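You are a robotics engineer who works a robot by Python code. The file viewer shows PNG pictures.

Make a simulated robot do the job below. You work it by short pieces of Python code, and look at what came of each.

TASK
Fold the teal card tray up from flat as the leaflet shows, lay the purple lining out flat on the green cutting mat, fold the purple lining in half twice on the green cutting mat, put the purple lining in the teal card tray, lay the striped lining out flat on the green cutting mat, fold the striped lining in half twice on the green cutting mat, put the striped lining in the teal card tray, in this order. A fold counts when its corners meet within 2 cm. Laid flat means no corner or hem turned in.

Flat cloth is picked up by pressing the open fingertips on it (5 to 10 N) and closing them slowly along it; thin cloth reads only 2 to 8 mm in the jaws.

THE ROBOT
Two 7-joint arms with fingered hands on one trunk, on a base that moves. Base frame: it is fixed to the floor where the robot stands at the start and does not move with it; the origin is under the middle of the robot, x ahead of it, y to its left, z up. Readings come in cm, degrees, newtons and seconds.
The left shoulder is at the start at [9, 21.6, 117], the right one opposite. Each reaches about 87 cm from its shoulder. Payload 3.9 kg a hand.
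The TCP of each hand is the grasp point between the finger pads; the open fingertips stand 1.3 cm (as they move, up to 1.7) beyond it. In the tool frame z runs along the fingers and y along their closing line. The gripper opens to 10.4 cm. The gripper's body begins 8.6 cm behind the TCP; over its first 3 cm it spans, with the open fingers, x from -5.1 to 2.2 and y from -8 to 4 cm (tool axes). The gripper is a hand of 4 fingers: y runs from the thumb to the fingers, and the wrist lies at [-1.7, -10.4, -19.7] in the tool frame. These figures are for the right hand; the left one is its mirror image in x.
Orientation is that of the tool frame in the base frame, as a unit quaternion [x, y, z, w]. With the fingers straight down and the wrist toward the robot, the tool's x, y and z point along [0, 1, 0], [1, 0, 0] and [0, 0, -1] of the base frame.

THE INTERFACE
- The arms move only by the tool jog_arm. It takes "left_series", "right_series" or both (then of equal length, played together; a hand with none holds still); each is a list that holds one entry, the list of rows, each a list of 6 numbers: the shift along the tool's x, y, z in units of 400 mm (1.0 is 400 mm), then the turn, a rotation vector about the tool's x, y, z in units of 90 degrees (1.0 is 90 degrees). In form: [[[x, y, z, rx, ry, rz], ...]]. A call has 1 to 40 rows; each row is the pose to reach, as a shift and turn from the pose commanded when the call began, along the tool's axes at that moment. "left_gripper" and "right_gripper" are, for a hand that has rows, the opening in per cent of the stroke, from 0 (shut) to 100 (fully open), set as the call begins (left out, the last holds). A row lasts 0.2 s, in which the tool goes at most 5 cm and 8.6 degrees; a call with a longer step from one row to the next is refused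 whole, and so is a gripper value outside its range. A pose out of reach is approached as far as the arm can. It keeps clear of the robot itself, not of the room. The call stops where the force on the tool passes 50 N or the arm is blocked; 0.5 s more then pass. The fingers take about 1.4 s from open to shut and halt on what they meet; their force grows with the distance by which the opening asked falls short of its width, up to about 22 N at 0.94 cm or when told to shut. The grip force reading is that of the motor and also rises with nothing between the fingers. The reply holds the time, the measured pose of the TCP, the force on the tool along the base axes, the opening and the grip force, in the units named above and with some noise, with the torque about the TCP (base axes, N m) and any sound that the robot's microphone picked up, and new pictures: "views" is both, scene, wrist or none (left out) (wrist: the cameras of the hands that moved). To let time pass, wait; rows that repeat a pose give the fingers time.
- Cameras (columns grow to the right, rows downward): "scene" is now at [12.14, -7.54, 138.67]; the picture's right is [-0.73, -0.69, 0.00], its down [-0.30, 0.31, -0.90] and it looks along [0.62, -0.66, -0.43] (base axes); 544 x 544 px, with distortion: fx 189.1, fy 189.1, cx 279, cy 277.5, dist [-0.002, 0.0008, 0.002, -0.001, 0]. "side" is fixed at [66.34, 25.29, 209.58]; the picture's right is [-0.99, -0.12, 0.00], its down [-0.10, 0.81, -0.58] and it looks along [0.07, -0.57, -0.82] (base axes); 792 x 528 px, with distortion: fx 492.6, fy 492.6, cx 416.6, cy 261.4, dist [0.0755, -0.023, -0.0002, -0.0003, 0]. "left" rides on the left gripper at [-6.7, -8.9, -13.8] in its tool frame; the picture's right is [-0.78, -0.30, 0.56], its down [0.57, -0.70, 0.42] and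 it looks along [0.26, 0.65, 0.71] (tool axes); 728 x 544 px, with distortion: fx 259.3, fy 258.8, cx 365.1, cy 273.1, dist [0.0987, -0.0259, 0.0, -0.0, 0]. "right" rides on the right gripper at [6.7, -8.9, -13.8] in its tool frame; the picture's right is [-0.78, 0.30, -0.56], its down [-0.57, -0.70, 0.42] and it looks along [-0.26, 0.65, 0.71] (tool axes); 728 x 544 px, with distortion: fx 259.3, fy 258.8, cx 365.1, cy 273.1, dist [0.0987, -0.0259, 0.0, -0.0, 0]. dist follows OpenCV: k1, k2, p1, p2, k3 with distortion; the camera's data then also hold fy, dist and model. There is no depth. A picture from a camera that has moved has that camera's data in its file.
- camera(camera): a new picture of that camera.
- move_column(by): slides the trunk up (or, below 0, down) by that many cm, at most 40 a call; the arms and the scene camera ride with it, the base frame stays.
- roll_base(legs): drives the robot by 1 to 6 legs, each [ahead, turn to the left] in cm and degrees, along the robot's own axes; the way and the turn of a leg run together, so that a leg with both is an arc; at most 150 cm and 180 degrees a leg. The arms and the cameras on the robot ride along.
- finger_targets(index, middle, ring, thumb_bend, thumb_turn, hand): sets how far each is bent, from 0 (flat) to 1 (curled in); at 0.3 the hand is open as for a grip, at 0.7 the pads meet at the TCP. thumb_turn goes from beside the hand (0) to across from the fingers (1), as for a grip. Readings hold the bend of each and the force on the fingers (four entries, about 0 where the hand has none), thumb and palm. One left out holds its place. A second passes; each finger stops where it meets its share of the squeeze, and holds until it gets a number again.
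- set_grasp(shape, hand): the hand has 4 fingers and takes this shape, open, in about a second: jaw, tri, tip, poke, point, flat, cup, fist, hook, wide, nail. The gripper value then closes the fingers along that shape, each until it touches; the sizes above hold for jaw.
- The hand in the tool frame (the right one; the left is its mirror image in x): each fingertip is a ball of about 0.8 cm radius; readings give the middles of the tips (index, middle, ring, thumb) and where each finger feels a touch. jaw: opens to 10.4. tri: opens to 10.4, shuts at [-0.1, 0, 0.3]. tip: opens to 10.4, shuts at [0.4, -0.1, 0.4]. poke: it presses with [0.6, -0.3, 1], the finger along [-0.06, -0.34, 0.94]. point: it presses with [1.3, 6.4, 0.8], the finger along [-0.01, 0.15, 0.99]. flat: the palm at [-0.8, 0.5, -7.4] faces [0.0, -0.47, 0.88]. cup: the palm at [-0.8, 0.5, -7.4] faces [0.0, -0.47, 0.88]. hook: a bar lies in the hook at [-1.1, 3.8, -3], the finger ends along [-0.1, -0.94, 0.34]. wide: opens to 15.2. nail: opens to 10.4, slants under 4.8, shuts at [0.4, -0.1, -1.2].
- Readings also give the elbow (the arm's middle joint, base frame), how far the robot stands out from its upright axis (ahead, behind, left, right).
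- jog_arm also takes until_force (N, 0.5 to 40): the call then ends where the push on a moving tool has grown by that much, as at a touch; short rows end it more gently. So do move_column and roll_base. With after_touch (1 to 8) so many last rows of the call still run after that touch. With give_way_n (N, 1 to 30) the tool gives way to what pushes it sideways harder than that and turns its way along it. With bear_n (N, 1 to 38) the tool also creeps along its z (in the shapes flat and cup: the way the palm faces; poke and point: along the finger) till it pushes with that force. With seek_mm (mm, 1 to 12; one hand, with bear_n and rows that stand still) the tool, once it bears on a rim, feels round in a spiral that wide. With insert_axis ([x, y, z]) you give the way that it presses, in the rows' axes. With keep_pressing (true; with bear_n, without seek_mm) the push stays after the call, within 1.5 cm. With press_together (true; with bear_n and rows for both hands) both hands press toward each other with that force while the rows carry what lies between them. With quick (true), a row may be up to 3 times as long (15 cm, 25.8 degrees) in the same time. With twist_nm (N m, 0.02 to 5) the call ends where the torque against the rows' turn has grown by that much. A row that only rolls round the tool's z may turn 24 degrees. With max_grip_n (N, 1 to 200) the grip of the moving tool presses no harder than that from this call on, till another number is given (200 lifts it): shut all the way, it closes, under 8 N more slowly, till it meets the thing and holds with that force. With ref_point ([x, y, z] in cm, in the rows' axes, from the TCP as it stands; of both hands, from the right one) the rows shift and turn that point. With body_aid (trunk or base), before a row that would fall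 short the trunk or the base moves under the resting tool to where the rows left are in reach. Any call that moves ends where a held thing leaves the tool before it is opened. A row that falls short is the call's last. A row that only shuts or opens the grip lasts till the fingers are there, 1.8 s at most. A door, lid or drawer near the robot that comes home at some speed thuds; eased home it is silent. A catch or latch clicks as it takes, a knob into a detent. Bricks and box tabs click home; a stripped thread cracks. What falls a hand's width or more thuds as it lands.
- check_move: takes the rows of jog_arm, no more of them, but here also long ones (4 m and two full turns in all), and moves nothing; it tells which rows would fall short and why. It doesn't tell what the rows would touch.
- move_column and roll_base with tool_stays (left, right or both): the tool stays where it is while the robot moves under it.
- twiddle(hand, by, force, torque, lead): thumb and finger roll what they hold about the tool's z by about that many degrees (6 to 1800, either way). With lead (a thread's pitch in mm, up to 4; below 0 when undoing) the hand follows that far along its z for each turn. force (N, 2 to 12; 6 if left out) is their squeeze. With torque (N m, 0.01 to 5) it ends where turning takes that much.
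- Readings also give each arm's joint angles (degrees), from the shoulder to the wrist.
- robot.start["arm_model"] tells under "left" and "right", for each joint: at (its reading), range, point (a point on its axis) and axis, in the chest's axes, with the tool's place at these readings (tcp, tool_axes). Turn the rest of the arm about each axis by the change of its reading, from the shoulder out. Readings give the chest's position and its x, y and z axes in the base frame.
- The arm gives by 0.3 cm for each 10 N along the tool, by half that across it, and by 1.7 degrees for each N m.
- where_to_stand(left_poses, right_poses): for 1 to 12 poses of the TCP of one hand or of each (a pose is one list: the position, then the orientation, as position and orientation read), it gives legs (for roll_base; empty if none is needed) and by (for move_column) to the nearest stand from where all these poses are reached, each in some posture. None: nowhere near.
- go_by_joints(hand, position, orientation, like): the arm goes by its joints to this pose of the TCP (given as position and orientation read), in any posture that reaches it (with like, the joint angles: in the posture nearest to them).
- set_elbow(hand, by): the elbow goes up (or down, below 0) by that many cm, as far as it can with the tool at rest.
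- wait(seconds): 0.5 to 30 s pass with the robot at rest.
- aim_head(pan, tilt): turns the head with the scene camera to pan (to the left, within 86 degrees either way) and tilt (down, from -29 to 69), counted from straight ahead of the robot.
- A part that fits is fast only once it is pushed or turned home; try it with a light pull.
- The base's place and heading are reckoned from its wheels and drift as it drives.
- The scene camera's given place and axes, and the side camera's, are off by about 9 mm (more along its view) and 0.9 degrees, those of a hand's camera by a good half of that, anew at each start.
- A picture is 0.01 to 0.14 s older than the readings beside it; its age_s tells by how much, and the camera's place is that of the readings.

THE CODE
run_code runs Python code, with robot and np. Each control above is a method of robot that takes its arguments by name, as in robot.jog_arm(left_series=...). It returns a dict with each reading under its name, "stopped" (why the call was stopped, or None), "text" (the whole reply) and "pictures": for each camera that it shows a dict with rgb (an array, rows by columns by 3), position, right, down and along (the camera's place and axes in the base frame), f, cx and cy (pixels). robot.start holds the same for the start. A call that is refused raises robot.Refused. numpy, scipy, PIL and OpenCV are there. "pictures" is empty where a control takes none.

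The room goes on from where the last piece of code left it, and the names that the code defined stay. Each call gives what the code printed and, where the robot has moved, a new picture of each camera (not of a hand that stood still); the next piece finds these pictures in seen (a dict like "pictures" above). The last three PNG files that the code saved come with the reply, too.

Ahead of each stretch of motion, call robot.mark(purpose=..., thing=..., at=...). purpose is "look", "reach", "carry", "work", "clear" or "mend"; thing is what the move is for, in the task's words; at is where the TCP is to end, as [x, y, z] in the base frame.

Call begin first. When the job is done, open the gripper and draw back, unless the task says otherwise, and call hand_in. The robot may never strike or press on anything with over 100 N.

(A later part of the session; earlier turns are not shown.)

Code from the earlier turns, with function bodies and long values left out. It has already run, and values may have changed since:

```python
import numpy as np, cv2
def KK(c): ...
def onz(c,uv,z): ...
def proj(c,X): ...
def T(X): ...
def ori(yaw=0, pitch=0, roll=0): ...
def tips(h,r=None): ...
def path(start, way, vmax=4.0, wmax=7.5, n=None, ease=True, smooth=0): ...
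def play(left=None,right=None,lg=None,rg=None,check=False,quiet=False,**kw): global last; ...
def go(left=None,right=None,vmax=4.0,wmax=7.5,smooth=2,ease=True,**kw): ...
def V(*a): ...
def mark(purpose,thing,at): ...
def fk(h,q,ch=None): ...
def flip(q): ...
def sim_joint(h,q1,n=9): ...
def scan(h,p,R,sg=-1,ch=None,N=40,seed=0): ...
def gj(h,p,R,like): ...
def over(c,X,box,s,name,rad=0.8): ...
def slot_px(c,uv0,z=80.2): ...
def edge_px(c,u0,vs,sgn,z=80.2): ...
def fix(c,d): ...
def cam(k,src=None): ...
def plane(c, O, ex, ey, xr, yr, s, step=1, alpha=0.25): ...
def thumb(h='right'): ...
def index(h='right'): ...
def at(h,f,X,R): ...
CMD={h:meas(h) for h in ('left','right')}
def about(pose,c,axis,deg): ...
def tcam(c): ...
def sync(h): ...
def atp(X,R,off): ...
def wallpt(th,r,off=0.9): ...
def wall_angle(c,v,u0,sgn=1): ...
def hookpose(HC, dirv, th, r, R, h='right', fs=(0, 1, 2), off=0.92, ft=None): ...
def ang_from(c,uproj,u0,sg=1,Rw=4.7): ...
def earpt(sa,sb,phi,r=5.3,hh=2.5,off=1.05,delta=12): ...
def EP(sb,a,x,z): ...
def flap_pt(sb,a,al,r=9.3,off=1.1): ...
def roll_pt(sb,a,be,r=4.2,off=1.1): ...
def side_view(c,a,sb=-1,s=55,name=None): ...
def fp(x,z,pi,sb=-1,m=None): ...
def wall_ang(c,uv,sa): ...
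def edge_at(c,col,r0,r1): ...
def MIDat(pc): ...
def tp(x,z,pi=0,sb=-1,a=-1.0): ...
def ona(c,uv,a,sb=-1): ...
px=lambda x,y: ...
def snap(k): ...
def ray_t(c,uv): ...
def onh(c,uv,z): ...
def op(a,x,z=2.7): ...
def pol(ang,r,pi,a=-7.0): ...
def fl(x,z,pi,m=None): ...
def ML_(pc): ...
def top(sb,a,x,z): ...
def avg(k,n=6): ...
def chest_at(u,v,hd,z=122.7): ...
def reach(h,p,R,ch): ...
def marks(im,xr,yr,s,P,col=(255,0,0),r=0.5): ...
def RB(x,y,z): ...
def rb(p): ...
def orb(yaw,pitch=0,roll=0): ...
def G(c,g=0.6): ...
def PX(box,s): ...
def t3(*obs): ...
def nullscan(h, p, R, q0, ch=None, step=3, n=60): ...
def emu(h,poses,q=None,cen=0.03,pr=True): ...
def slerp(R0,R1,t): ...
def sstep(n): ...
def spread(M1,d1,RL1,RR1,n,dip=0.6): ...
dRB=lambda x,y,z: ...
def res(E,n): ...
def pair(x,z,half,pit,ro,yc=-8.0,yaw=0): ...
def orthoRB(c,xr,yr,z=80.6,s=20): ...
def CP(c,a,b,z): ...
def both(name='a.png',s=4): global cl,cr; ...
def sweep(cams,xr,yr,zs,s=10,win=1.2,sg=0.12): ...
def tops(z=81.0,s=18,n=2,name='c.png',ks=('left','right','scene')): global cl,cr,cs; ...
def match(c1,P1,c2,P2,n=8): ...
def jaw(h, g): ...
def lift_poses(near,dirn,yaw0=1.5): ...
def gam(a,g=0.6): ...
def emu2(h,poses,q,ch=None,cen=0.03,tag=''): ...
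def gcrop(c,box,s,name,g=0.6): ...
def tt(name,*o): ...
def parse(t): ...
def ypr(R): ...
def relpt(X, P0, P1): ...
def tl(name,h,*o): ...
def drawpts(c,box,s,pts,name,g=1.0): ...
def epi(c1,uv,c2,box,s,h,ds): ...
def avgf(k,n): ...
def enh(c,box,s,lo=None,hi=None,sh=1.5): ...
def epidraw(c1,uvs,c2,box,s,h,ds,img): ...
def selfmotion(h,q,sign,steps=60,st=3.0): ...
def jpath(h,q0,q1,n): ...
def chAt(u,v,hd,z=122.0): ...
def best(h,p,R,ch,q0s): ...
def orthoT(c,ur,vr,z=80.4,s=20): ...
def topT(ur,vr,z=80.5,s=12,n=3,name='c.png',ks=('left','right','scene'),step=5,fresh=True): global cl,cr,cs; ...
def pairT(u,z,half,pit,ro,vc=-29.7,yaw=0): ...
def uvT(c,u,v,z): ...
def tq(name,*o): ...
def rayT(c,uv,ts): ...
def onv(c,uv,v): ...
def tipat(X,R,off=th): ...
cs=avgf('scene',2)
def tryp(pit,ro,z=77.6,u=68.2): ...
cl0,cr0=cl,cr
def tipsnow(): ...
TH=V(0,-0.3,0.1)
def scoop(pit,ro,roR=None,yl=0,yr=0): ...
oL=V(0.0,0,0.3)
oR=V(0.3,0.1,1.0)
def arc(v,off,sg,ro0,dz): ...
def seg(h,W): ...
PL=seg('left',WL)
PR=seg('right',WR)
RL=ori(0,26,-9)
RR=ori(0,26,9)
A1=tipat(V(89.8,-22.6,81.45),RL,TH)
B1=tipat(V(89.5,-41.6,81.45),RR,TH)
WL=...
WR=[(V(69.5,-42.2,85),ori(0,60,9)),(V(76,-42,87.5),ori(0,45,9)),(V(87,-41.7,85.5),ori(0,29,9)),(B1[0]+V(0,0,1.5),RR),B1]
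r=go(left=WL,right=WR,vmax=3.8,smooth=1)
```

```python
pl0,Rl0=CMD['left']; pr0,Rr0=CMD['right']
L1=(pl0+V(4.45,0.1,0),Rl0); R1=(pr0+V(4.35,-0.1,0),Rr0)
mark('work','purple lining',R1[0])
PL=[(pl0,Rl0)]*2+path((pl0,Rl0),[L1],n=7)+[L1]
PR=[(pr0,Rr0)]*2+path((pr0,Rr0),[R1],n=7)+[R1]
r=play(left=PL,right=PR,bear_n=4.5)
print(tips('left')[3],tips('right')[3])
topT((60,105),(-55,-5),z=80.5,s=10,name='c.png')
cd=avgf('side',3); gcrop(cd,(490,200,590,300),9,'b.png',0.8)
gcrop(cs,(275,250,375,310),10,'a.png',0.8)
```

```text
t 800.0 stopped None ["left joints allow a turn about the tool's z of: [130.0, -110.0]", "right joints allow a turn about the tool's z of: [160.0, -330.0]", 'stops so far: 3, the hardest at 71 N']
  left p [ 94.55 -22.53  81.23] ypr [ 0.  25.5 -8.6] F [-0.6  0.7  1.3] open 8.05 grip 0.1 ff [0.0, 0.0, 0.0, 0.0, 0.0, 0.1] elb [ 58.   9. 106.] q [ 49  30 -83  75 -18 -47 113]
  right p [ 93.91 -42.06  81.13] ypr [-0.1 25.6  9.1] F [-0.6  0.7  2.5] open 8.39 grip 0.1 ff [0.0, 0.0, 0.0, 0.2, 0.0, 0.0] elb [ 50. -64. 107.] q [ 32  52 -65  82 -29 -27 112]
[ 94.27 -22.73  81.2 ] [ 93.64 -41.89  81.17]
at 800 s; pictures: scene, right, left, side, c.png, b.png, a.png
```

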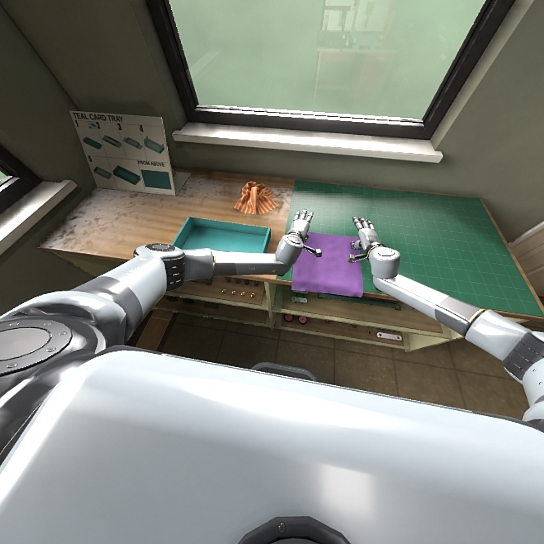

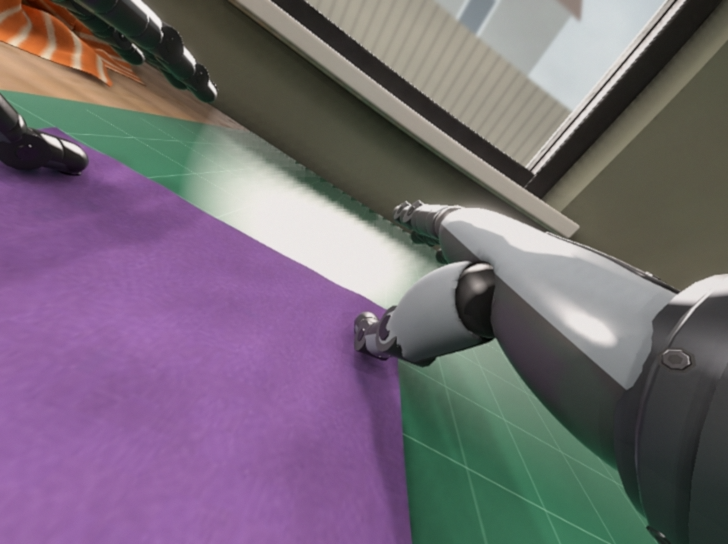

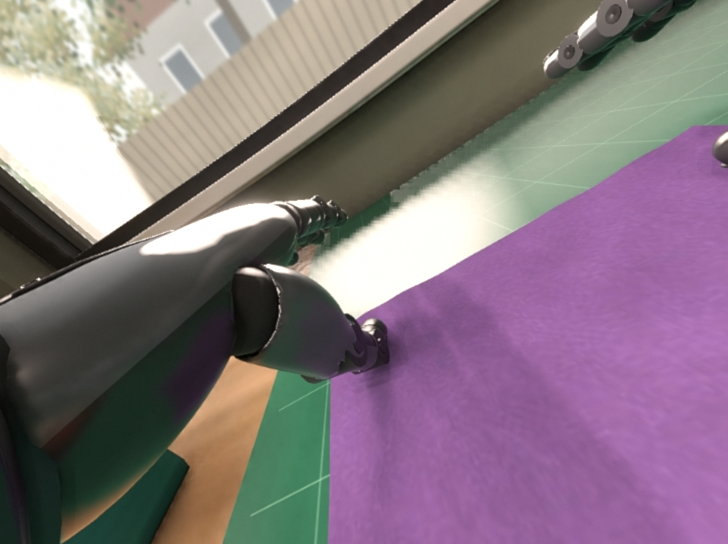

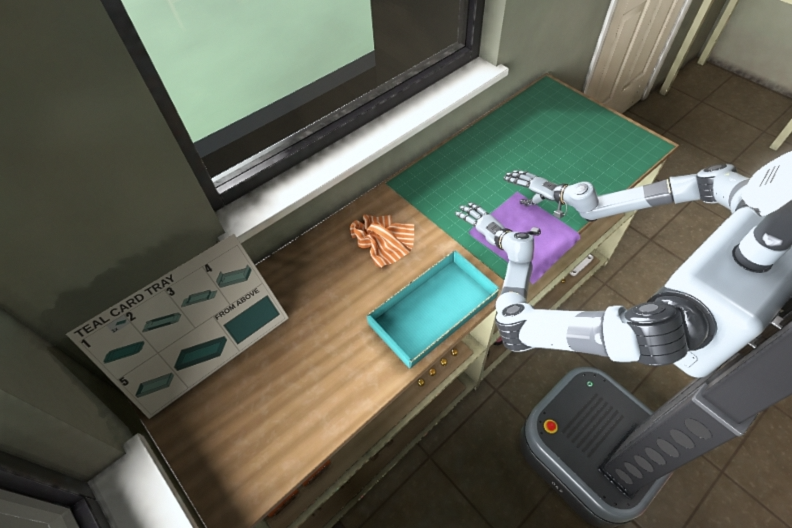

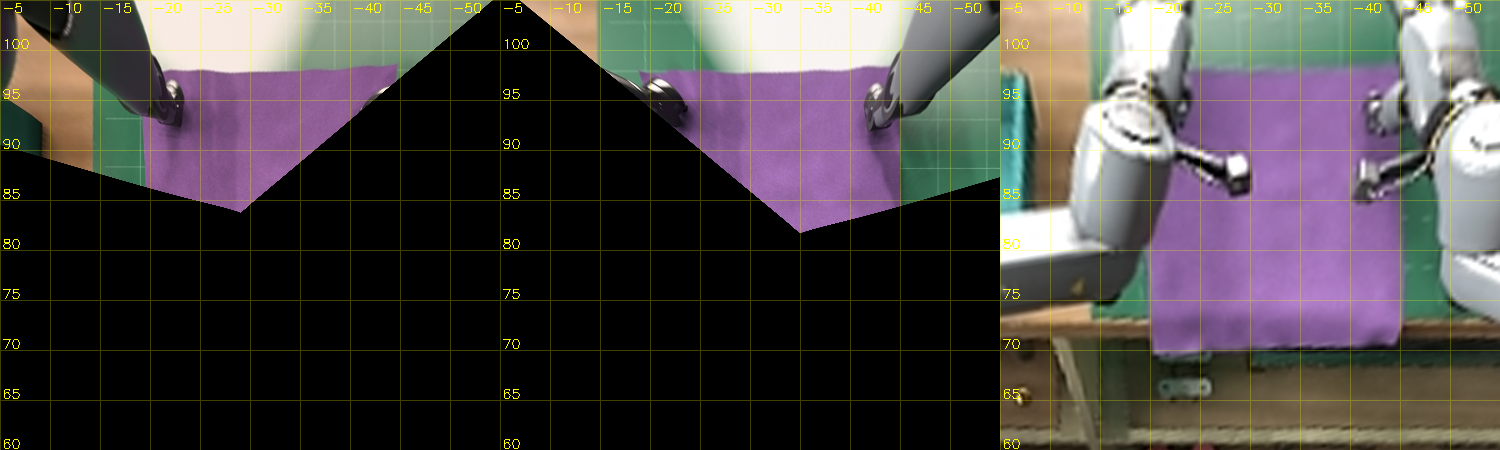

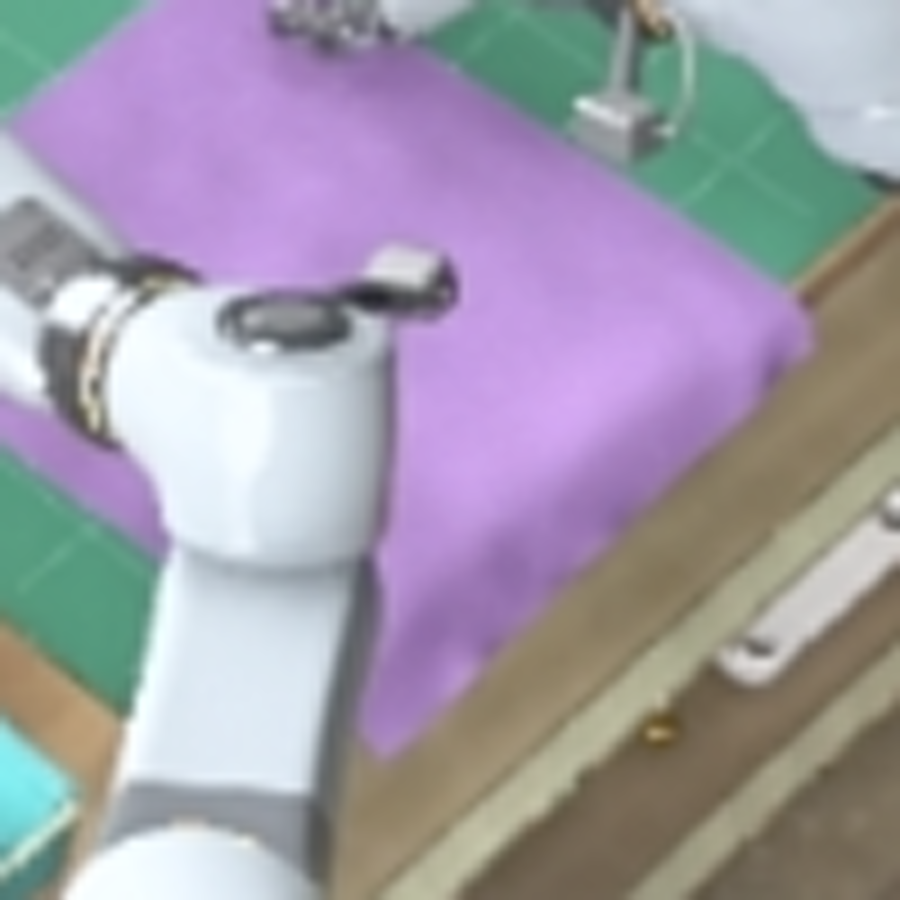

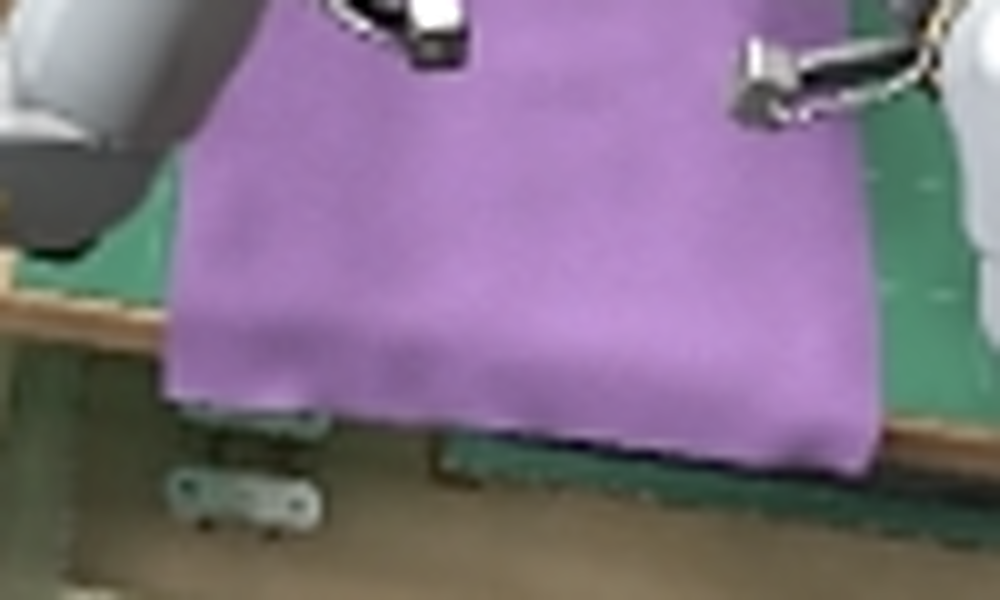

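```python
pl0,Rl0=CMD['left']
L1=(pl0+V(0.75,0.0,0),Rl0)
r=play(left=[(pl0,Rl0)]+path((pl0,Rl0),[L1],n=2)+[L1],bear_n=4.5)
pl0,Rl0=CMD['left']; pr0,Rr0=CMD['right']
mark('reach','purple lining',V(72,-22,80.4))
def upfirst(h,W,n,dz=2.2):
    p,R=CMD[h]
    return [(p+V(0,0,dz*0.5),R),(p+V(0,0,dz),R),(p+V(-0.3,0,dz+0.8),R)]+path((p+V(-0.3,0,dz+0.8),R),W,n=n,smooth=1)
RL=ori(0,70,-11); RR=ori(0,70,9)
EL=tipat(V(68.8,-22.0,77.9),RL,TH); ER=tipat(V(68.8,-43.4,78.1),RR,TH)
WL=[(V(80,-22.3,86.5),ori(0,38,-9)),(V(69.5,-22,85),ori(0,56,-10)),(V(68.2,-22,81),ori(0,66,-11)),EL]
WR=[(V(80,-42.6,86.5),ori(0,38,9)),(V(69.5,-43.2,85),ori(0,56,9)),(V(68.2,-43.4,81),ori(0,66,9)),ER]
PL=upfirst('left',WL,13); PR=upfirst('right',WR,13)
r=play(left=PL,right=PR)
print(tips('left'),tips('right'))
cl=snap('left');cr=snap('right');cl=avgf('left',2); cr=avgf('right',2)
gcrop(cl,(320,260,490,390),6,'a.png',0.55)
gcrop(cr,(280,260,450,390),6,'b.png',0.55)
```

```text
t 801.0 stopped None ["left joints allow a turn about the tool's z of: [120.0, -110.0]", 'stops so far: 3, the hardest at 71 N']
  left p [ 95.33 -22.4   81.08] ypr [ 0.1 25.7 -8.6] F [-0.9  0.4  2.1] open 7.96 grip 0.1 ff [0.1, 0.1, 0.0, 0.0, 0.1, 0.0] elb [ 58.   8. 106.] q [ 49  29 -82  73 -18 -46 113]
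t 804.7 stopped None ["left joints allow a turn about the tool's z of: [230.0, -50.0]", "right joints allow a turn about the tool's z of: [20.0, -180.0]", 'stops so far: 3, the hardest at 71 N']
  left p [ 68.78 -22.1   78.25] ypr [ -0.   69.9 -10.7] F [-0.1  0.8  0.3] open 8.09 grip 0.2 ff [0.1, 0.1, 0.0, 0.0, 0.1, 0.1] elb [47.  9. 98.] q [  25   26 -101   72  -82  -95  141]
  right p [ 68.72 -43.28  78.58] ypr [ 0.8 69.8  8.4] F [ 0.7  0.7 -0.4] open 8.44 grip 0.0 ff [0.0, 0.0, 0.0, 0.0, 0.0, 0.0] elb [ 35. -66. 102.] q [  -1   52  -65   81 -110  -78  161]
[[ 69.93 -23.27  87.42]
 [ 71.21 -20.73  87.86]
 [ 70.96 -18.05  87.21]
 [ 68.49 -22.31  77.99]] [[ 69.69 -41.95  88.12]
 [ 71.07 -44.57  88.29]
 [ 70.69 -47.32  87.69]
 [ 68.52 -43.11  78.29]]
at 805 s; pictures: scene, right, left, side, a.png, b.png
```

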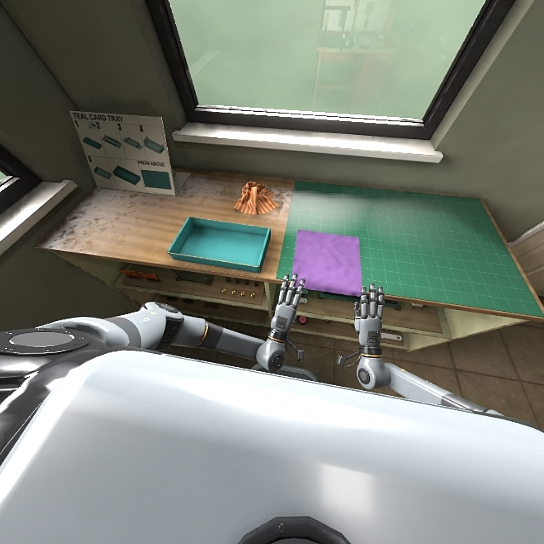

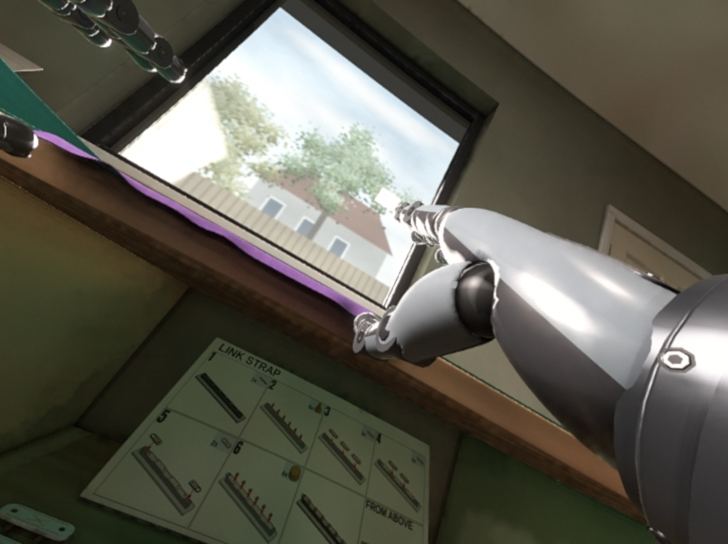

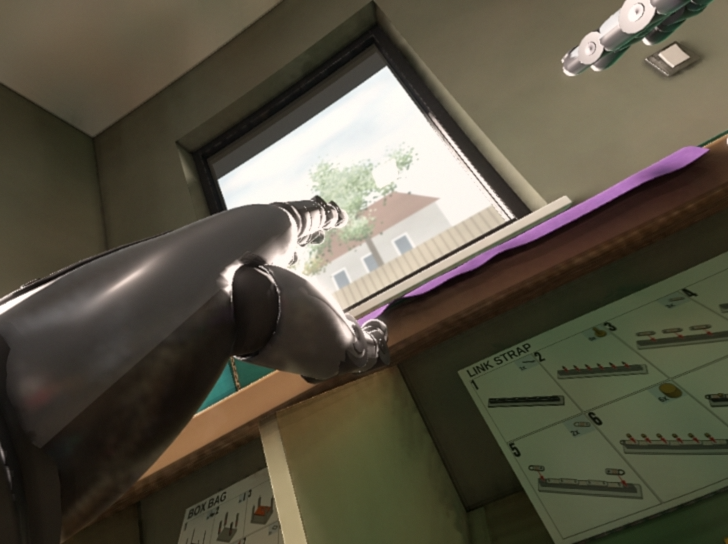

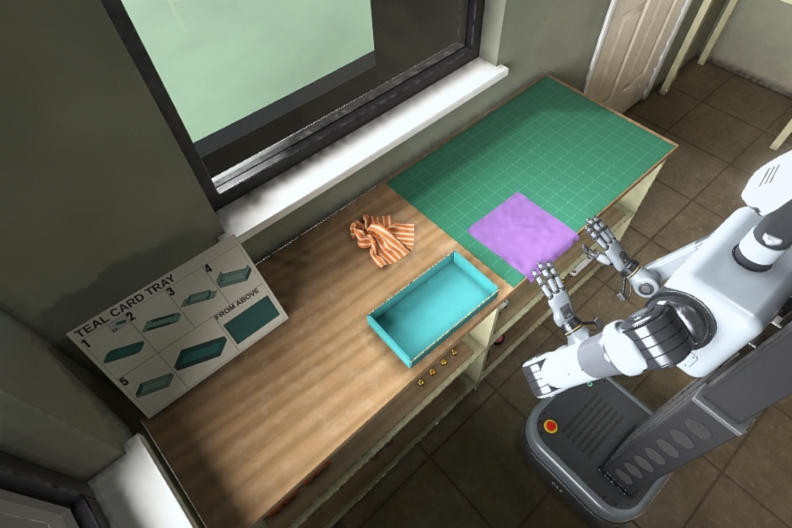

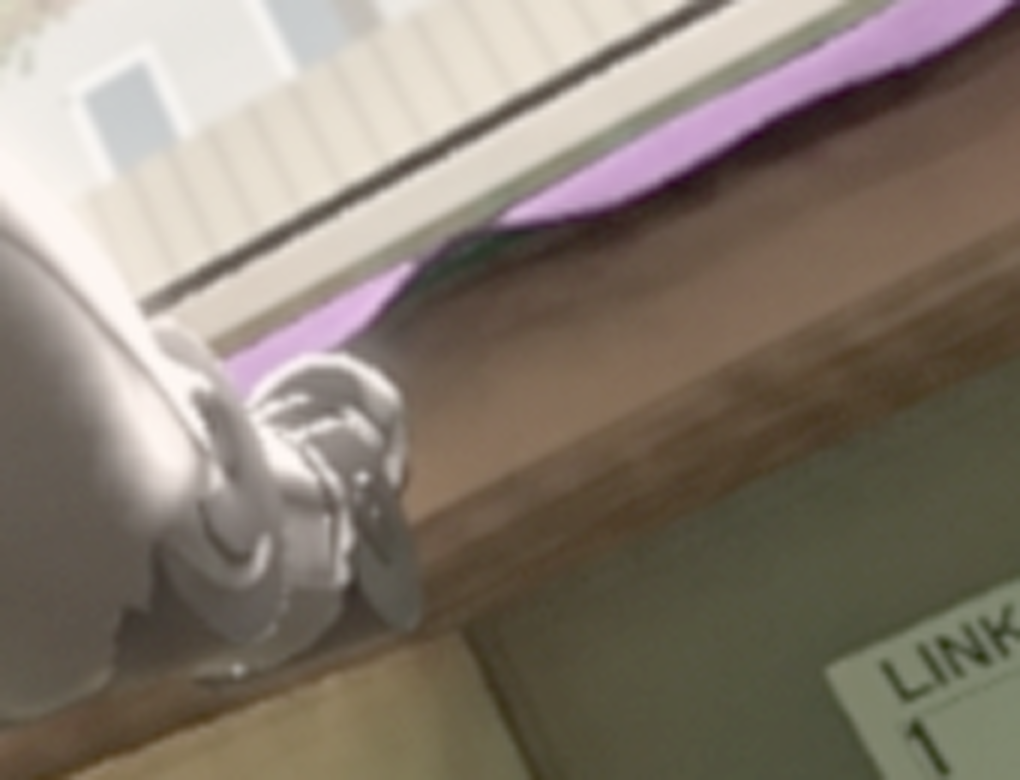

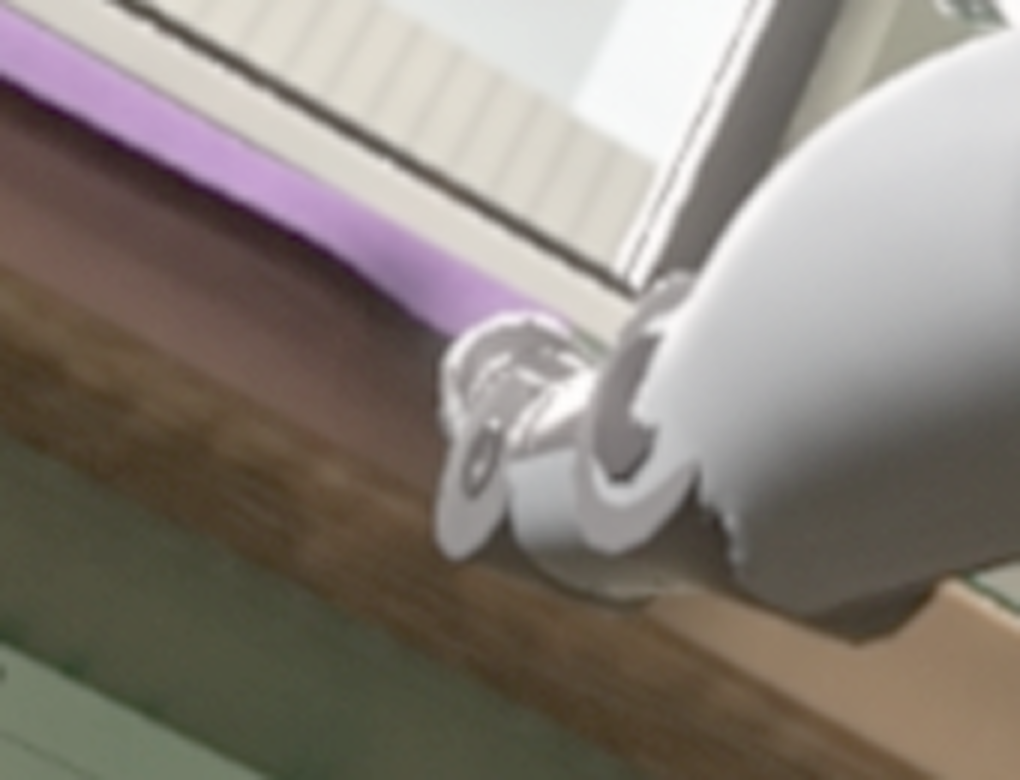

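```python
cs=avgf('scene',3)
gcrop(cl,(628,110,728,190),9,'a.png',0.55)
gcrop(cr,(0,110,140,200),7,'b.png',0.55)
topT((60,105),(-55,-5),z=80.0,s=16,name='c.png',ks=('scene',),fresh=False)
```

```text
at 805 s; pictures: a.png, b.png, c.png
```

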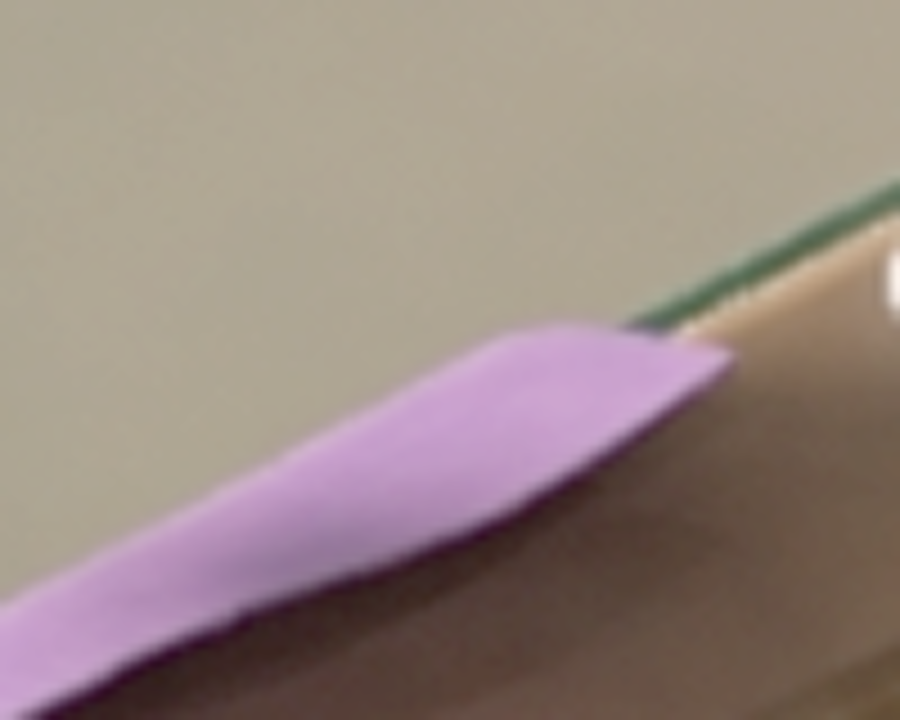

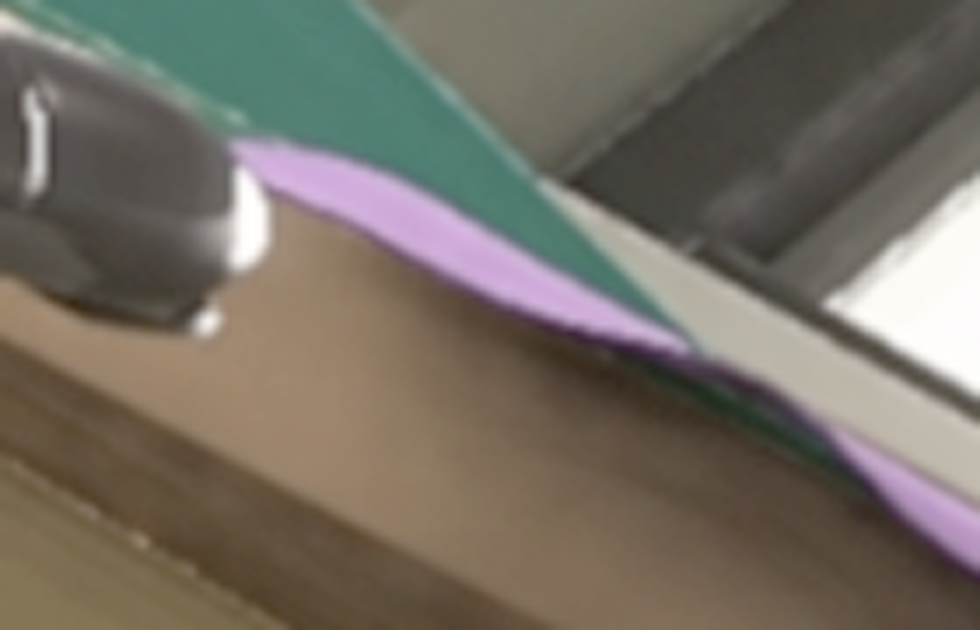

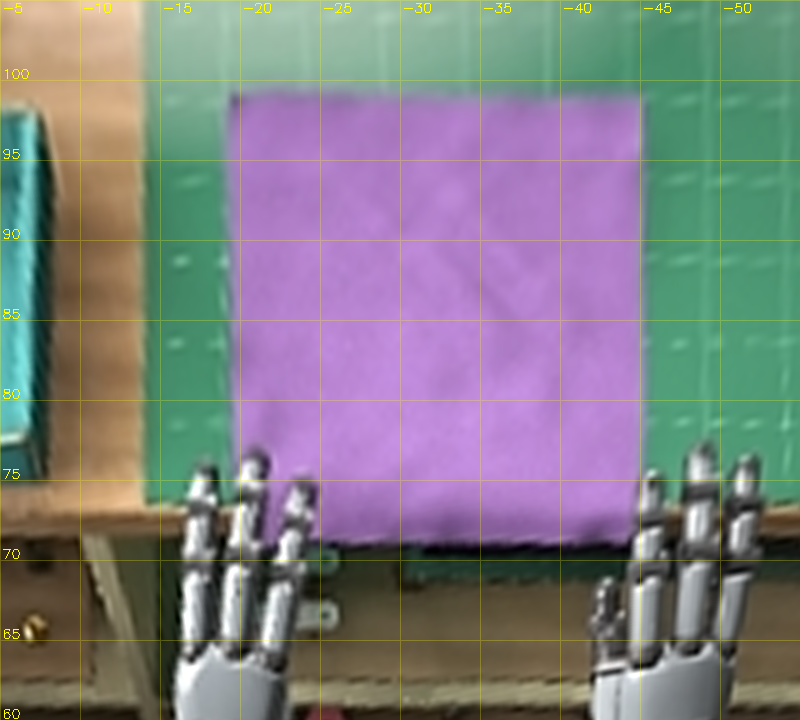

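```python
def atv(c,uv,v):
    o=T(c['position']); d=rayT(c,uv)
    d=d[1] if isinstance(d,tuple) else d
    return o+d*((v-o[1])/d[1])
print(atv(cl,PX((628,110,728,190),9)(735,355),-44.8))
tq('ripple',(cl,PX((320,260,490,390),6)(480,228)),(cr,PX((0,110,140,200),7)(755,378)))
RL=ori(0,70,-11); RR=ori(0,70,9)
oL=CMD['left'][0]+RL@TH-tips('left')[3]; oR=CMD['right'][0]+RR@TH-tips('right')[3]
print(oL,oR)
oL=V(0.25,0.25,-0.1); oR=V(0.25,-0.25,-0.1)
WL=[tipat(V(71.85,-21.6,78.3)+oL,RL,TH),tipat(V(71.85,-21.6,79.2)+oL,RL,TH),tipat(V(71.95,-21.6,80.0)+oL,RL,TH)]
WR=[tipat(V(71.85,-43.1,78.3)+oR,RR,TH),tipat(V(71.85,-43.1,79.2)+oR,RR,TH),tipat(V(71.95,-43.1,80.0)+oR,RR,TH)]
PL=path(CMD['left'],WL[:1],n=4)+[WL[0]]+path(WL[0],WL[1:],n=4)
PR=path(CMD['right'],WR[:1],n=4)+[WR[0]]+path(WR[0],WR[1:],n=4)
mark('reach','purple lining',WL[-1][0])
r=play(left=PL,right=PR)
print(tips('left')[3],tips('right')[3])
cl=snap('left');cr=snap('right');cl=avgf('left',2); cr=avgf('right',2)
gcrop(cl,(320,260,490,390),6,'a.png',0.55)
gcrop(cr,(280,260,450,390),6,'b.png',0.55)
```

```text
Traceback (most recent call last):
  File "code330", line 5, in <module>
    print(atv(cl,PX((628,110,728,190),9)(735,355),-44.8))
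          ~~~^^^^^^^^^^^^^^^^^^^^^^^^^^^^^^^^^^^^^^^^^^^
  File "code330", line 2, in atv
    o=T(c['position']); d=rayT(c,uv)
                          ~~~~^^^^^^
TypeError: rayT() missing 1 required positional argument: 'ts'
at 805 s; pictures: none, as the robot has not moved
```

```python
def ray(c,uv):
    o=T(c['position'])
    z=o[2]-5
    d=T(onz(c,uv,z))-o
    d/=np.linalg.norm(d)
    al=T(np.array(c['position'])+np.array(c['along']))-o
    return o,(d if d@al>0 else -d)
def atv(c,uv,v):
    o,d=ray(c,uv); return o+d*((v-o[1])/d[1])
def atu(c,uv,u):
    o,d=ray(c,uv); return o+d*((u-o[0])/d[0])
print(atv(cl,PX((628,110,728,190),9)(735,355),-44.8))
tq('ripple',(cl,PX((320,260,490,390),6)(480,228)),(cr,PX((0,110,140,200),7)(755,378)))
RL=ori(0,70,-11); RR=ori(0,70,9)
oL=CMD['left'][0]+RL@TH-tips('left')[3]; oR=CMD['right'][0]+RR@TH-tips('right')[3]
print(oL,oR)
oL=V(0.2,0.25,-0.1); oR=V(0.2,-0.25,-0.1)
WL=[tipat(V(71.85,-21.6,78.3)+oL,RL,TH),tipat(V(71.85,-21.6,79.2)+oL,RL,TH),tipat(V(71.95,-21.6,80.0)+oL,RL,TH)]
WR=[tipat(V(71.85,-43.1,78.3)+oR,RR,TH),tipat(V(71.85,-43.1,79.2)+oR,RR,TH),tipat(V(71.95,-43.1,80.0)+oR,RR,TH)]
PL=path(CMD['left'],WL[:1],n=4)+[WL[0]]+path(WL[0],WL[1:],n=4)
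PR=path(CMD['right'],WR[:1],n=4)+[WR[0]]+path(WR[0],WR[1:],n=4)
mark('reach','purple lining',WL[-1][0])
r=play(left=PL,right=PR)
print(tips('left')[3],tips('right')[3])
cl=snap('left');cr=snap('right');cl=avgf('left',2); cr=avgf('right',2)
gcrop(cl,(320,260,490,390),6,'a.png',0.55)
gcrop(cr,(280,260,450,390),6,'b.png',0.55)
```

```text
Traceback (most recent call last):
  File "code331", line 4, in ray
    d=T(onz(c,uv,z))-o
        ~~~^^^^^^^^
  File "code2", line 10, in onz
    o,d=ray(c,uv); return o+d*(z-o[2])/d[2]
        ~~~^^^^^^
  File "code331", line 2, in ray
    o=T(c['position'])
  File "code4", line 4, in T
    def T(X): return np.array(X,float)@EU().T   # base -> table axes
                                       ~~^^
RecursionError: maximum recursion depth exceeded
at 805 s; pictures: none, as the robot has not moved
```

```python
import dis,types
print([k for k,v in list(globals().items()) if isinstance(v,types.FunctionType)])
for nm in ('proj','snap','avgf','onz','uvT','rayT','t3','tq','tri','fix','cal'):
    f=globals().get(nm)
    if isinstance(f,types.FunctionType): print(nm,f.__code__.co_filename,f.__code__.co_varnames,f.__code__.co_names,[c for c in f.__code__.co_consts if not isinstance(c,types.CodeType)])
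print(cl.keys())
```

```text
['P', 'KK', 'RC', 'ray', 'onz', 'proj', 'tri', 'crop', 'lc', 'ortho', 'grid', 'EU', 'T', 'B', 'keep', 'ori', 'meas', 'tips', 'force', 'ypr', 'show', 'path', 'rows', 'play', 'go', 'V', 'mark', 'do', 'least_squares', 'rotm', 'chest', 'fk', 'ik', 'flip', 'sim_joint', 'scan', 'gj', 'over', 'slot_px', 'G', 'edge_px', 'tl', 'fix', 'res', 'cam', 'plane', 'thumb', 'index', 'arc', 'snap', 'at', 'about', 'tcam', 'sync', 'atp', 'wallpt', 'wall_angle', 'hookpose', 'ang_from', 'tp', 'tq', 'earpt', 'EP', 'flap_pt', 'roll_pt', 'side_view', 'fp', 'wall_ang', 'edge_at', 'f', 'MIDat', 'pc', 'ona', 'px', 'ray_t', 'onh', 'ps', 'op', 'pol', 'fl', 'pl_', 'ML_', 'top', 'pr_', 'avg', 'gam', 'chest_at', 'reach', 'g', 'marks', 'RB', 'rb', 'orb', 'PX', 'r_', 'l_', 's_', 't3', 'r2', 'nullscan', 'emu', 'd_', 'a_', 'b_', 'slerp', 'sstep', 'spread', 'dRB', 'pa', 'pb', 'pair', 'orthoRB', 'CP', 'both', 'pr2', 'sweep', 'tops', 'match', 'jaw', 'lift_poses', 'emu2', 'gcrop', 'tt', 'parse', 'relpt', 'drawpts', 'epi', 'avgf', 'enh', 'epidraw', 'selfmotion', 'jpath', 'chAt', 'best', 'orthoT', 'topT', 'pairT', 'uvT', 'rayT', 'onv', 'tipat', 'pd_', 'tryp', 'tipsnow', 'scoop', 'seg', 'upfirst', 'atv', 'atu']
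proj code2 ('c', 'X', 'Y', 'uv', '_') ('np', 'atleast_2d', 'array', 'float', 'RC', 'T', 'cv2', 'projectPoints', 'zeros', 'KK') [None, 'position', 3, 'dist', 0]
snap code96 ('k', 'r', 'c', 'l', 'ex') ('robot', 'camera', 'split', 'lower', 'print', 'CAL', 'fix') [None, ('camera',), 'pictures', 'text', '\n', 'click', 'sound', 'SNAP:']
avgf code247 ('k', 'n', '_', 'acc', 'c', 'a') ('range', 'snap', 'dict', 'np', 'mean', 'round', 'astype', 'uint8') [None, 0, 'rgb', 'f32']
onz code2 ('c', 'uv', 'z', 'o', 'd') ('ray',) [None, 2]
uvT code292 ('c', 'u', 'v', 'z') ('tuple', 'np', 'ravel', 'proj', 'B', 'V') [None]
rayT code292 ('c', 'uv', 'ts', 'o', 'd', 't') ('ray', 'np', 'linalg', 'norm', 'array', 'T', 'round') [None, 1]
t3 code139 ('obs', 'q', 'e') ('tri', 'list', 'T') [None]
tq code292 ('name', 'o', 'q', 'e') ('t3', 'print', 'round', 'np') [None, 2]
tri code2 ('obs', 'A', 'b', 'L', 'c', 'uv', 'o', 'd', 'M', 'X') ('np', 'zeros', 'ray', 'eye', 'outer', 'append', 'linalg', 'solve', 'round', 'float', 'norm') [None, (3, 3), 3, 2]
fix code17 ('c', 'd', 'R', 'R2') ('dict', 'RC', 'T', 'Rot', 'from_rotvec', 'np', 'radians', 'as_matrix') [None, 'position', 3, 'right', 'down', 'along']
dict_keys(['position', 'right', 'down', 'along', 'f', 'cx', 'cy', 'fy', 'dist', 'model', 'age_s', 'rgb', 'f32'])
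at 805 s; pictures: none, as the robot has not moved
```

```python
import cv2
def ray(c,uv):
    p=cv2.undistortPointsIter(np.array([[uv]],float),KK(c),np.array(c['dist'],float),None,None,(cv2.TERM_CRITERIA_COUNT|cv2.TERM_CRITERIA_EPS,60,1e-9))[0,0]
    d=p[0]*np.array(c['right'])+p[1]*np.array(c['down'])+np.array(c['along'])
    return np.array(c['position'],float),d/np.linalg.norm(d)
def rayTT(c,uv):
    o,d=ray(c,uv); return T(o),T(o+d)-T(o)
def atv(c,uv,v):
    o,d=rayTT(c,uv); return o+d*((v-o[1])/d[1])
def atu(c,uv,u):
    o,d=rayTT(c,uv); return o+d*((u-o[0])/d[0])
def atz(c,uv,z):
    o,d=rayTT(c,uv); return o+d*((z-o[2])/d[2])
for c in (cl,cr,cs,cd):
    for uv in ((700,150),(100,400)):
        o,d=ray(c,uv); print(np.round(np.ravel(proj(c,o+30*d)),2),end=' ')
print()
tq('NL old',(cl0,(378,383)),(cr0,(23,212)))
print(atv(cl,PX((628,110,728,190),9)(735,355),-44.8))
tq('ripple',(cl,PX((320,260,490,390),6)(480,228)),(cr,PX((0,110,140,200),7)(755,378)))
```

```text
[700.06 150.03] [ 99.97 400.04] [699.94 150.01] [100.04 399.98] [699.91 150.02] [100.03 399.98] [699.99 150.03] [100.03 399.95] 
NL old [ 72.29 -19.12  74.54] [0.02 0.02]
[ 72.16 -44.8   79.47]
ripple [ 70.71 -24.61  79.8 ] [0.02 0.02]
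at 805 s; pictures: none, as the robot has not moved
```

```python
RL=ori(0,70,-11); RR=ori(0,70,9)
print(CMD['left'][0]+RL@TH-tips('left')[3], CMD['right'][0]+RR@TH-tips('right')[3])
oL=V(0.2,0.25,-0.1); oR=V(0.2,-0.25,-0.1)
WL=[tipat(V(71.85,-21.6,78.1)+oL,RL,TH),tipat(V(71.85,-21.6,79.2)+oL,RL,TH),tipat(V(71.95,-21.6,80.0)+oL,RL,TH)]
WR=[tipat(V(71.85,-42.8,77.9)+oR,RR,TH),tipat(V(71.85,-42.8,79.2)+oR,RR,TH),tipat(V(71.95,-42.8,80.0)+oR,RR,TH)]
PL=path(CMD['left'],WL[:1],n=4)+[WL[0]]+path(WL[0],WL[1:],n=4)
PR=path(CMD['right'],WR[:1],n=4)+[WR[0]]+path(WR[0],WR[1:],n=4)
mark('reach','purple lining',WL[-1][0])
r=play(left=PL,right=PR)
print(tips('left')[3],tips('right')[3])
cl=snap('left');cr=snap('right');cl=avgf('left',2); cr=avgf('right',2)
gcrop(cl,(320,260,490,390),6,'a.png',0.55)
gcrop(cr,(280,260,450,390),6,'b.png',0.55)
```

```text
[ 0.31  0.31 -0.09] [ 0.28 -0.29 -0.19]
t 807.0 stopped None ["left joints allow a turn about the tool's z of: [210.0, -50.0]", "right joints allow a turn about the tool's z of: [20.0, -290.0]", 'stops so far: 3, the hardest at 71 N']
  left p [ 72.05 -21.36  80.36] ypr [ -0.5  69.8 -10.1] F [-0.2  0.4 -0.9] open 8.99 grip 0.1 ff [0.0, 0.1, 0.0, 0.0, 0.2, 0.0] elb [49. 11. 99.] q [ 28  29 -99  76 -81 -92 140]
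  right p [ 72.03 -43.11  80.41] ypr [ 1.1 69.6  8.2] F [-1.6  0.2 -0.7] open 9.52 grip 0.7 ff [0.0, 0.0, 0.0, 0.0, 2.1, 0.0] elb [ 36. -66. 102.] q [   2   53  -63   83 -108  -74  160]
[ 71.73 -21.47  79.19] [ 71.61 -43.06  79.06]
at 807 s; pictures: scene, right, left, side, a.png, b.png
```

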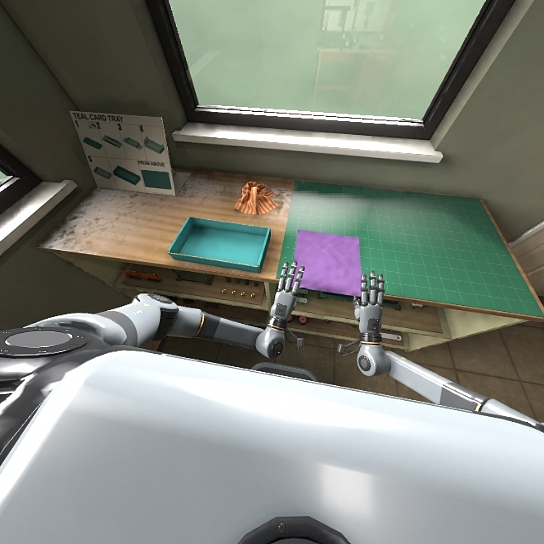

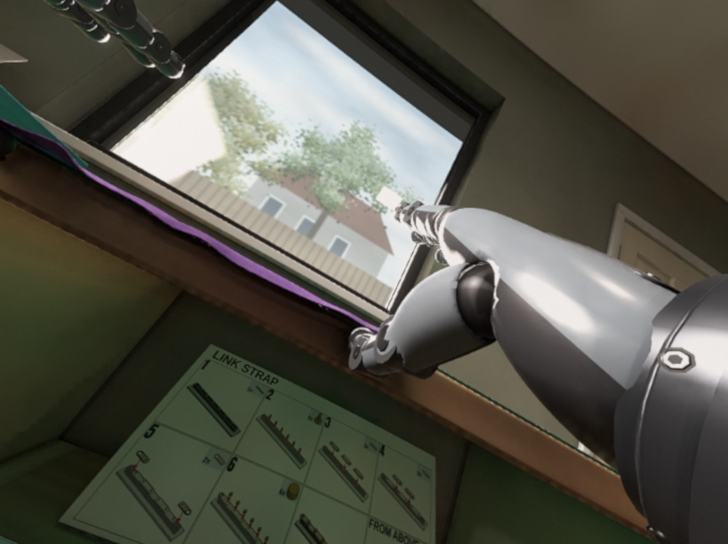

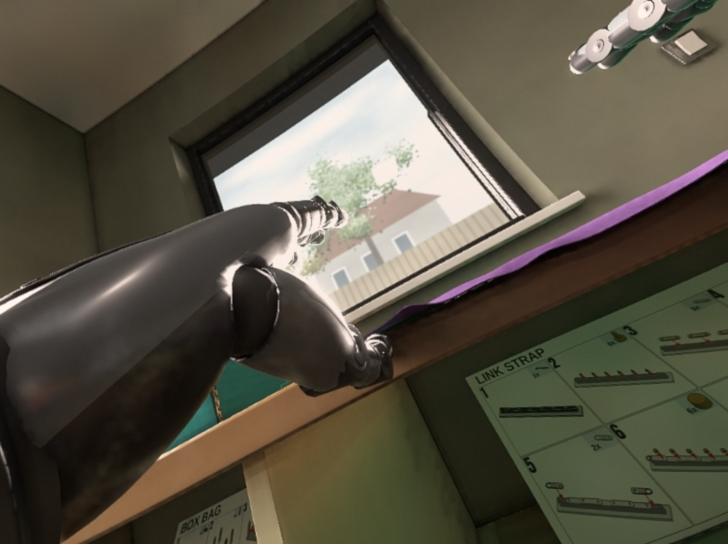

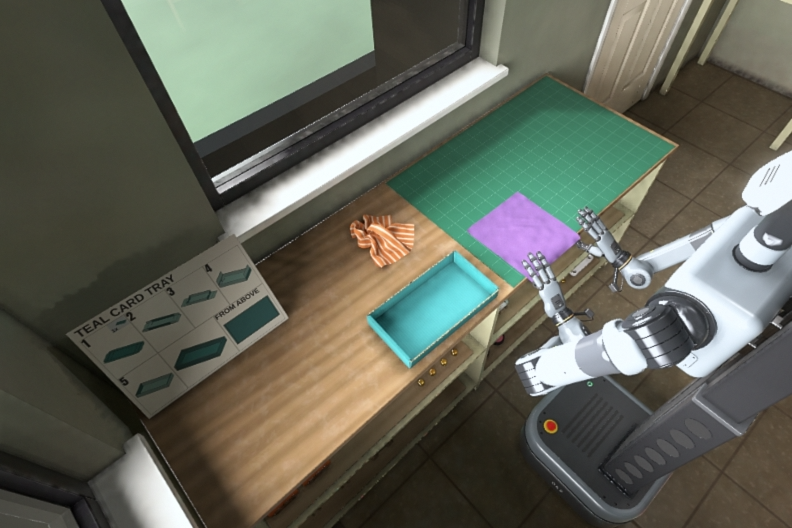

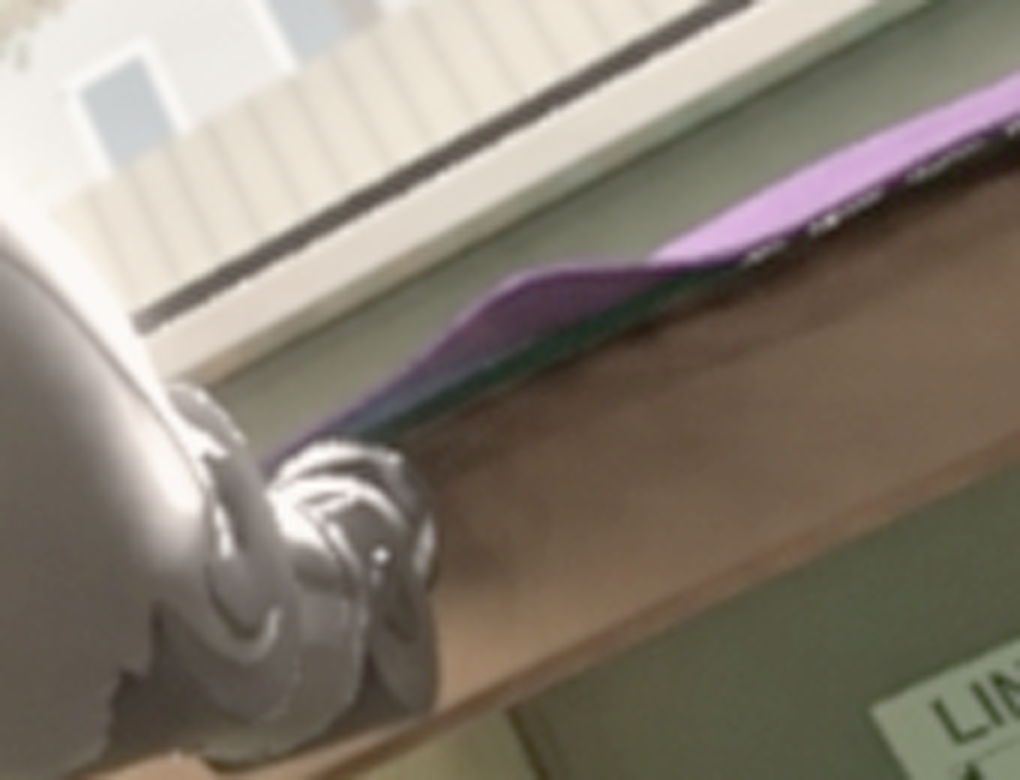

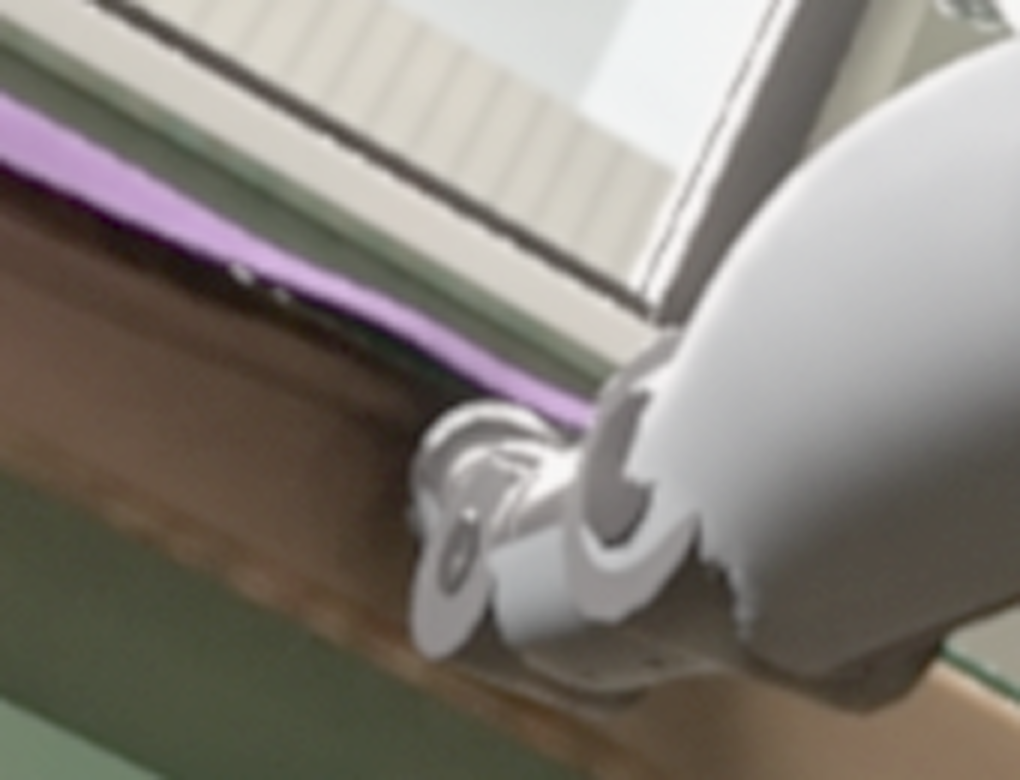

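```python
pl0,Rl0=CMD['left']; pr0,Rr0=CMD['right']
print(pl0,pr0)
L1=(pl0+V(-0.1,0,0.55),Rl0); R1=(pr0+V(-0.1,0,0.55),Rr0)
mark('reach','purple lining',L1[0])
PL=[(pl0,Rl0)]*3+path((pl0,Rl0),[L1],n=3)+[L1]*6
PR=[(pr0,Rr0)]*3+path((pr0,Rr0),[R1],n=3)+[R1]*6
r=play(left=PL,right=PR,lg=0,rg=0,max_grip_n=9)
print(tips('left'),tips('right'))
cl=snap('left');cr=snap('right')
gcrop(cl,(320,260,490,390),6,'a.png',0.55)
gcrop(cr,(280,260,450,390),6,'b.png',0.55)
```

```text
[ 72.16 -21.33  80.22] [ 72.16 -43.07  80.22]
t 813.9 stopped None ["left joints allow a turn about the tool's z of: [210.0, -60.0]", "right joints allow a turn about the tool's z of: [30.0, -290.0]", 'stops so far: 3, the hardest at 71 N']
  left p [ 71.9  -21.4   80.88] ypr [ -0.4  69.8 -10.3] F [-0.1 -0.7  1.9] open 0.02 grip 8.7 ff [0.0, 0.1, 0.1, 0.0, 0.0, 0.0] elb [49. 11. 99.] q [ 28  30 -99  77 -81 -91 139]
  right p [ 72.01 -42.92  81.12] ypr [ 0.9 69.9  8.3] F [-0.1  0.1  3.7] open 0.16 grip 9.2 ff [0.1, 0.0, 0.1, 0.1, 0.1, 0.0] elb [ 36. -66. 103.] q [   2   53  -63   85 -108  -74  159]
[[ 72.06 -22.17  80.71]
 [ 72.6  -20.45  80.81]
 [ 72.34 -18.52  80.6 ]
 [ 71.56 -21.45  79.39]] [[ 72.08 -42.28  80.75]
 [ 72.53 -43.94  80.87]
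 [ 72.45 -45.78  81.07]
 [ 71.57 -42.92  79.48]]
at 814 s; pictures: scene, right, left, side, a.png, b.png
```

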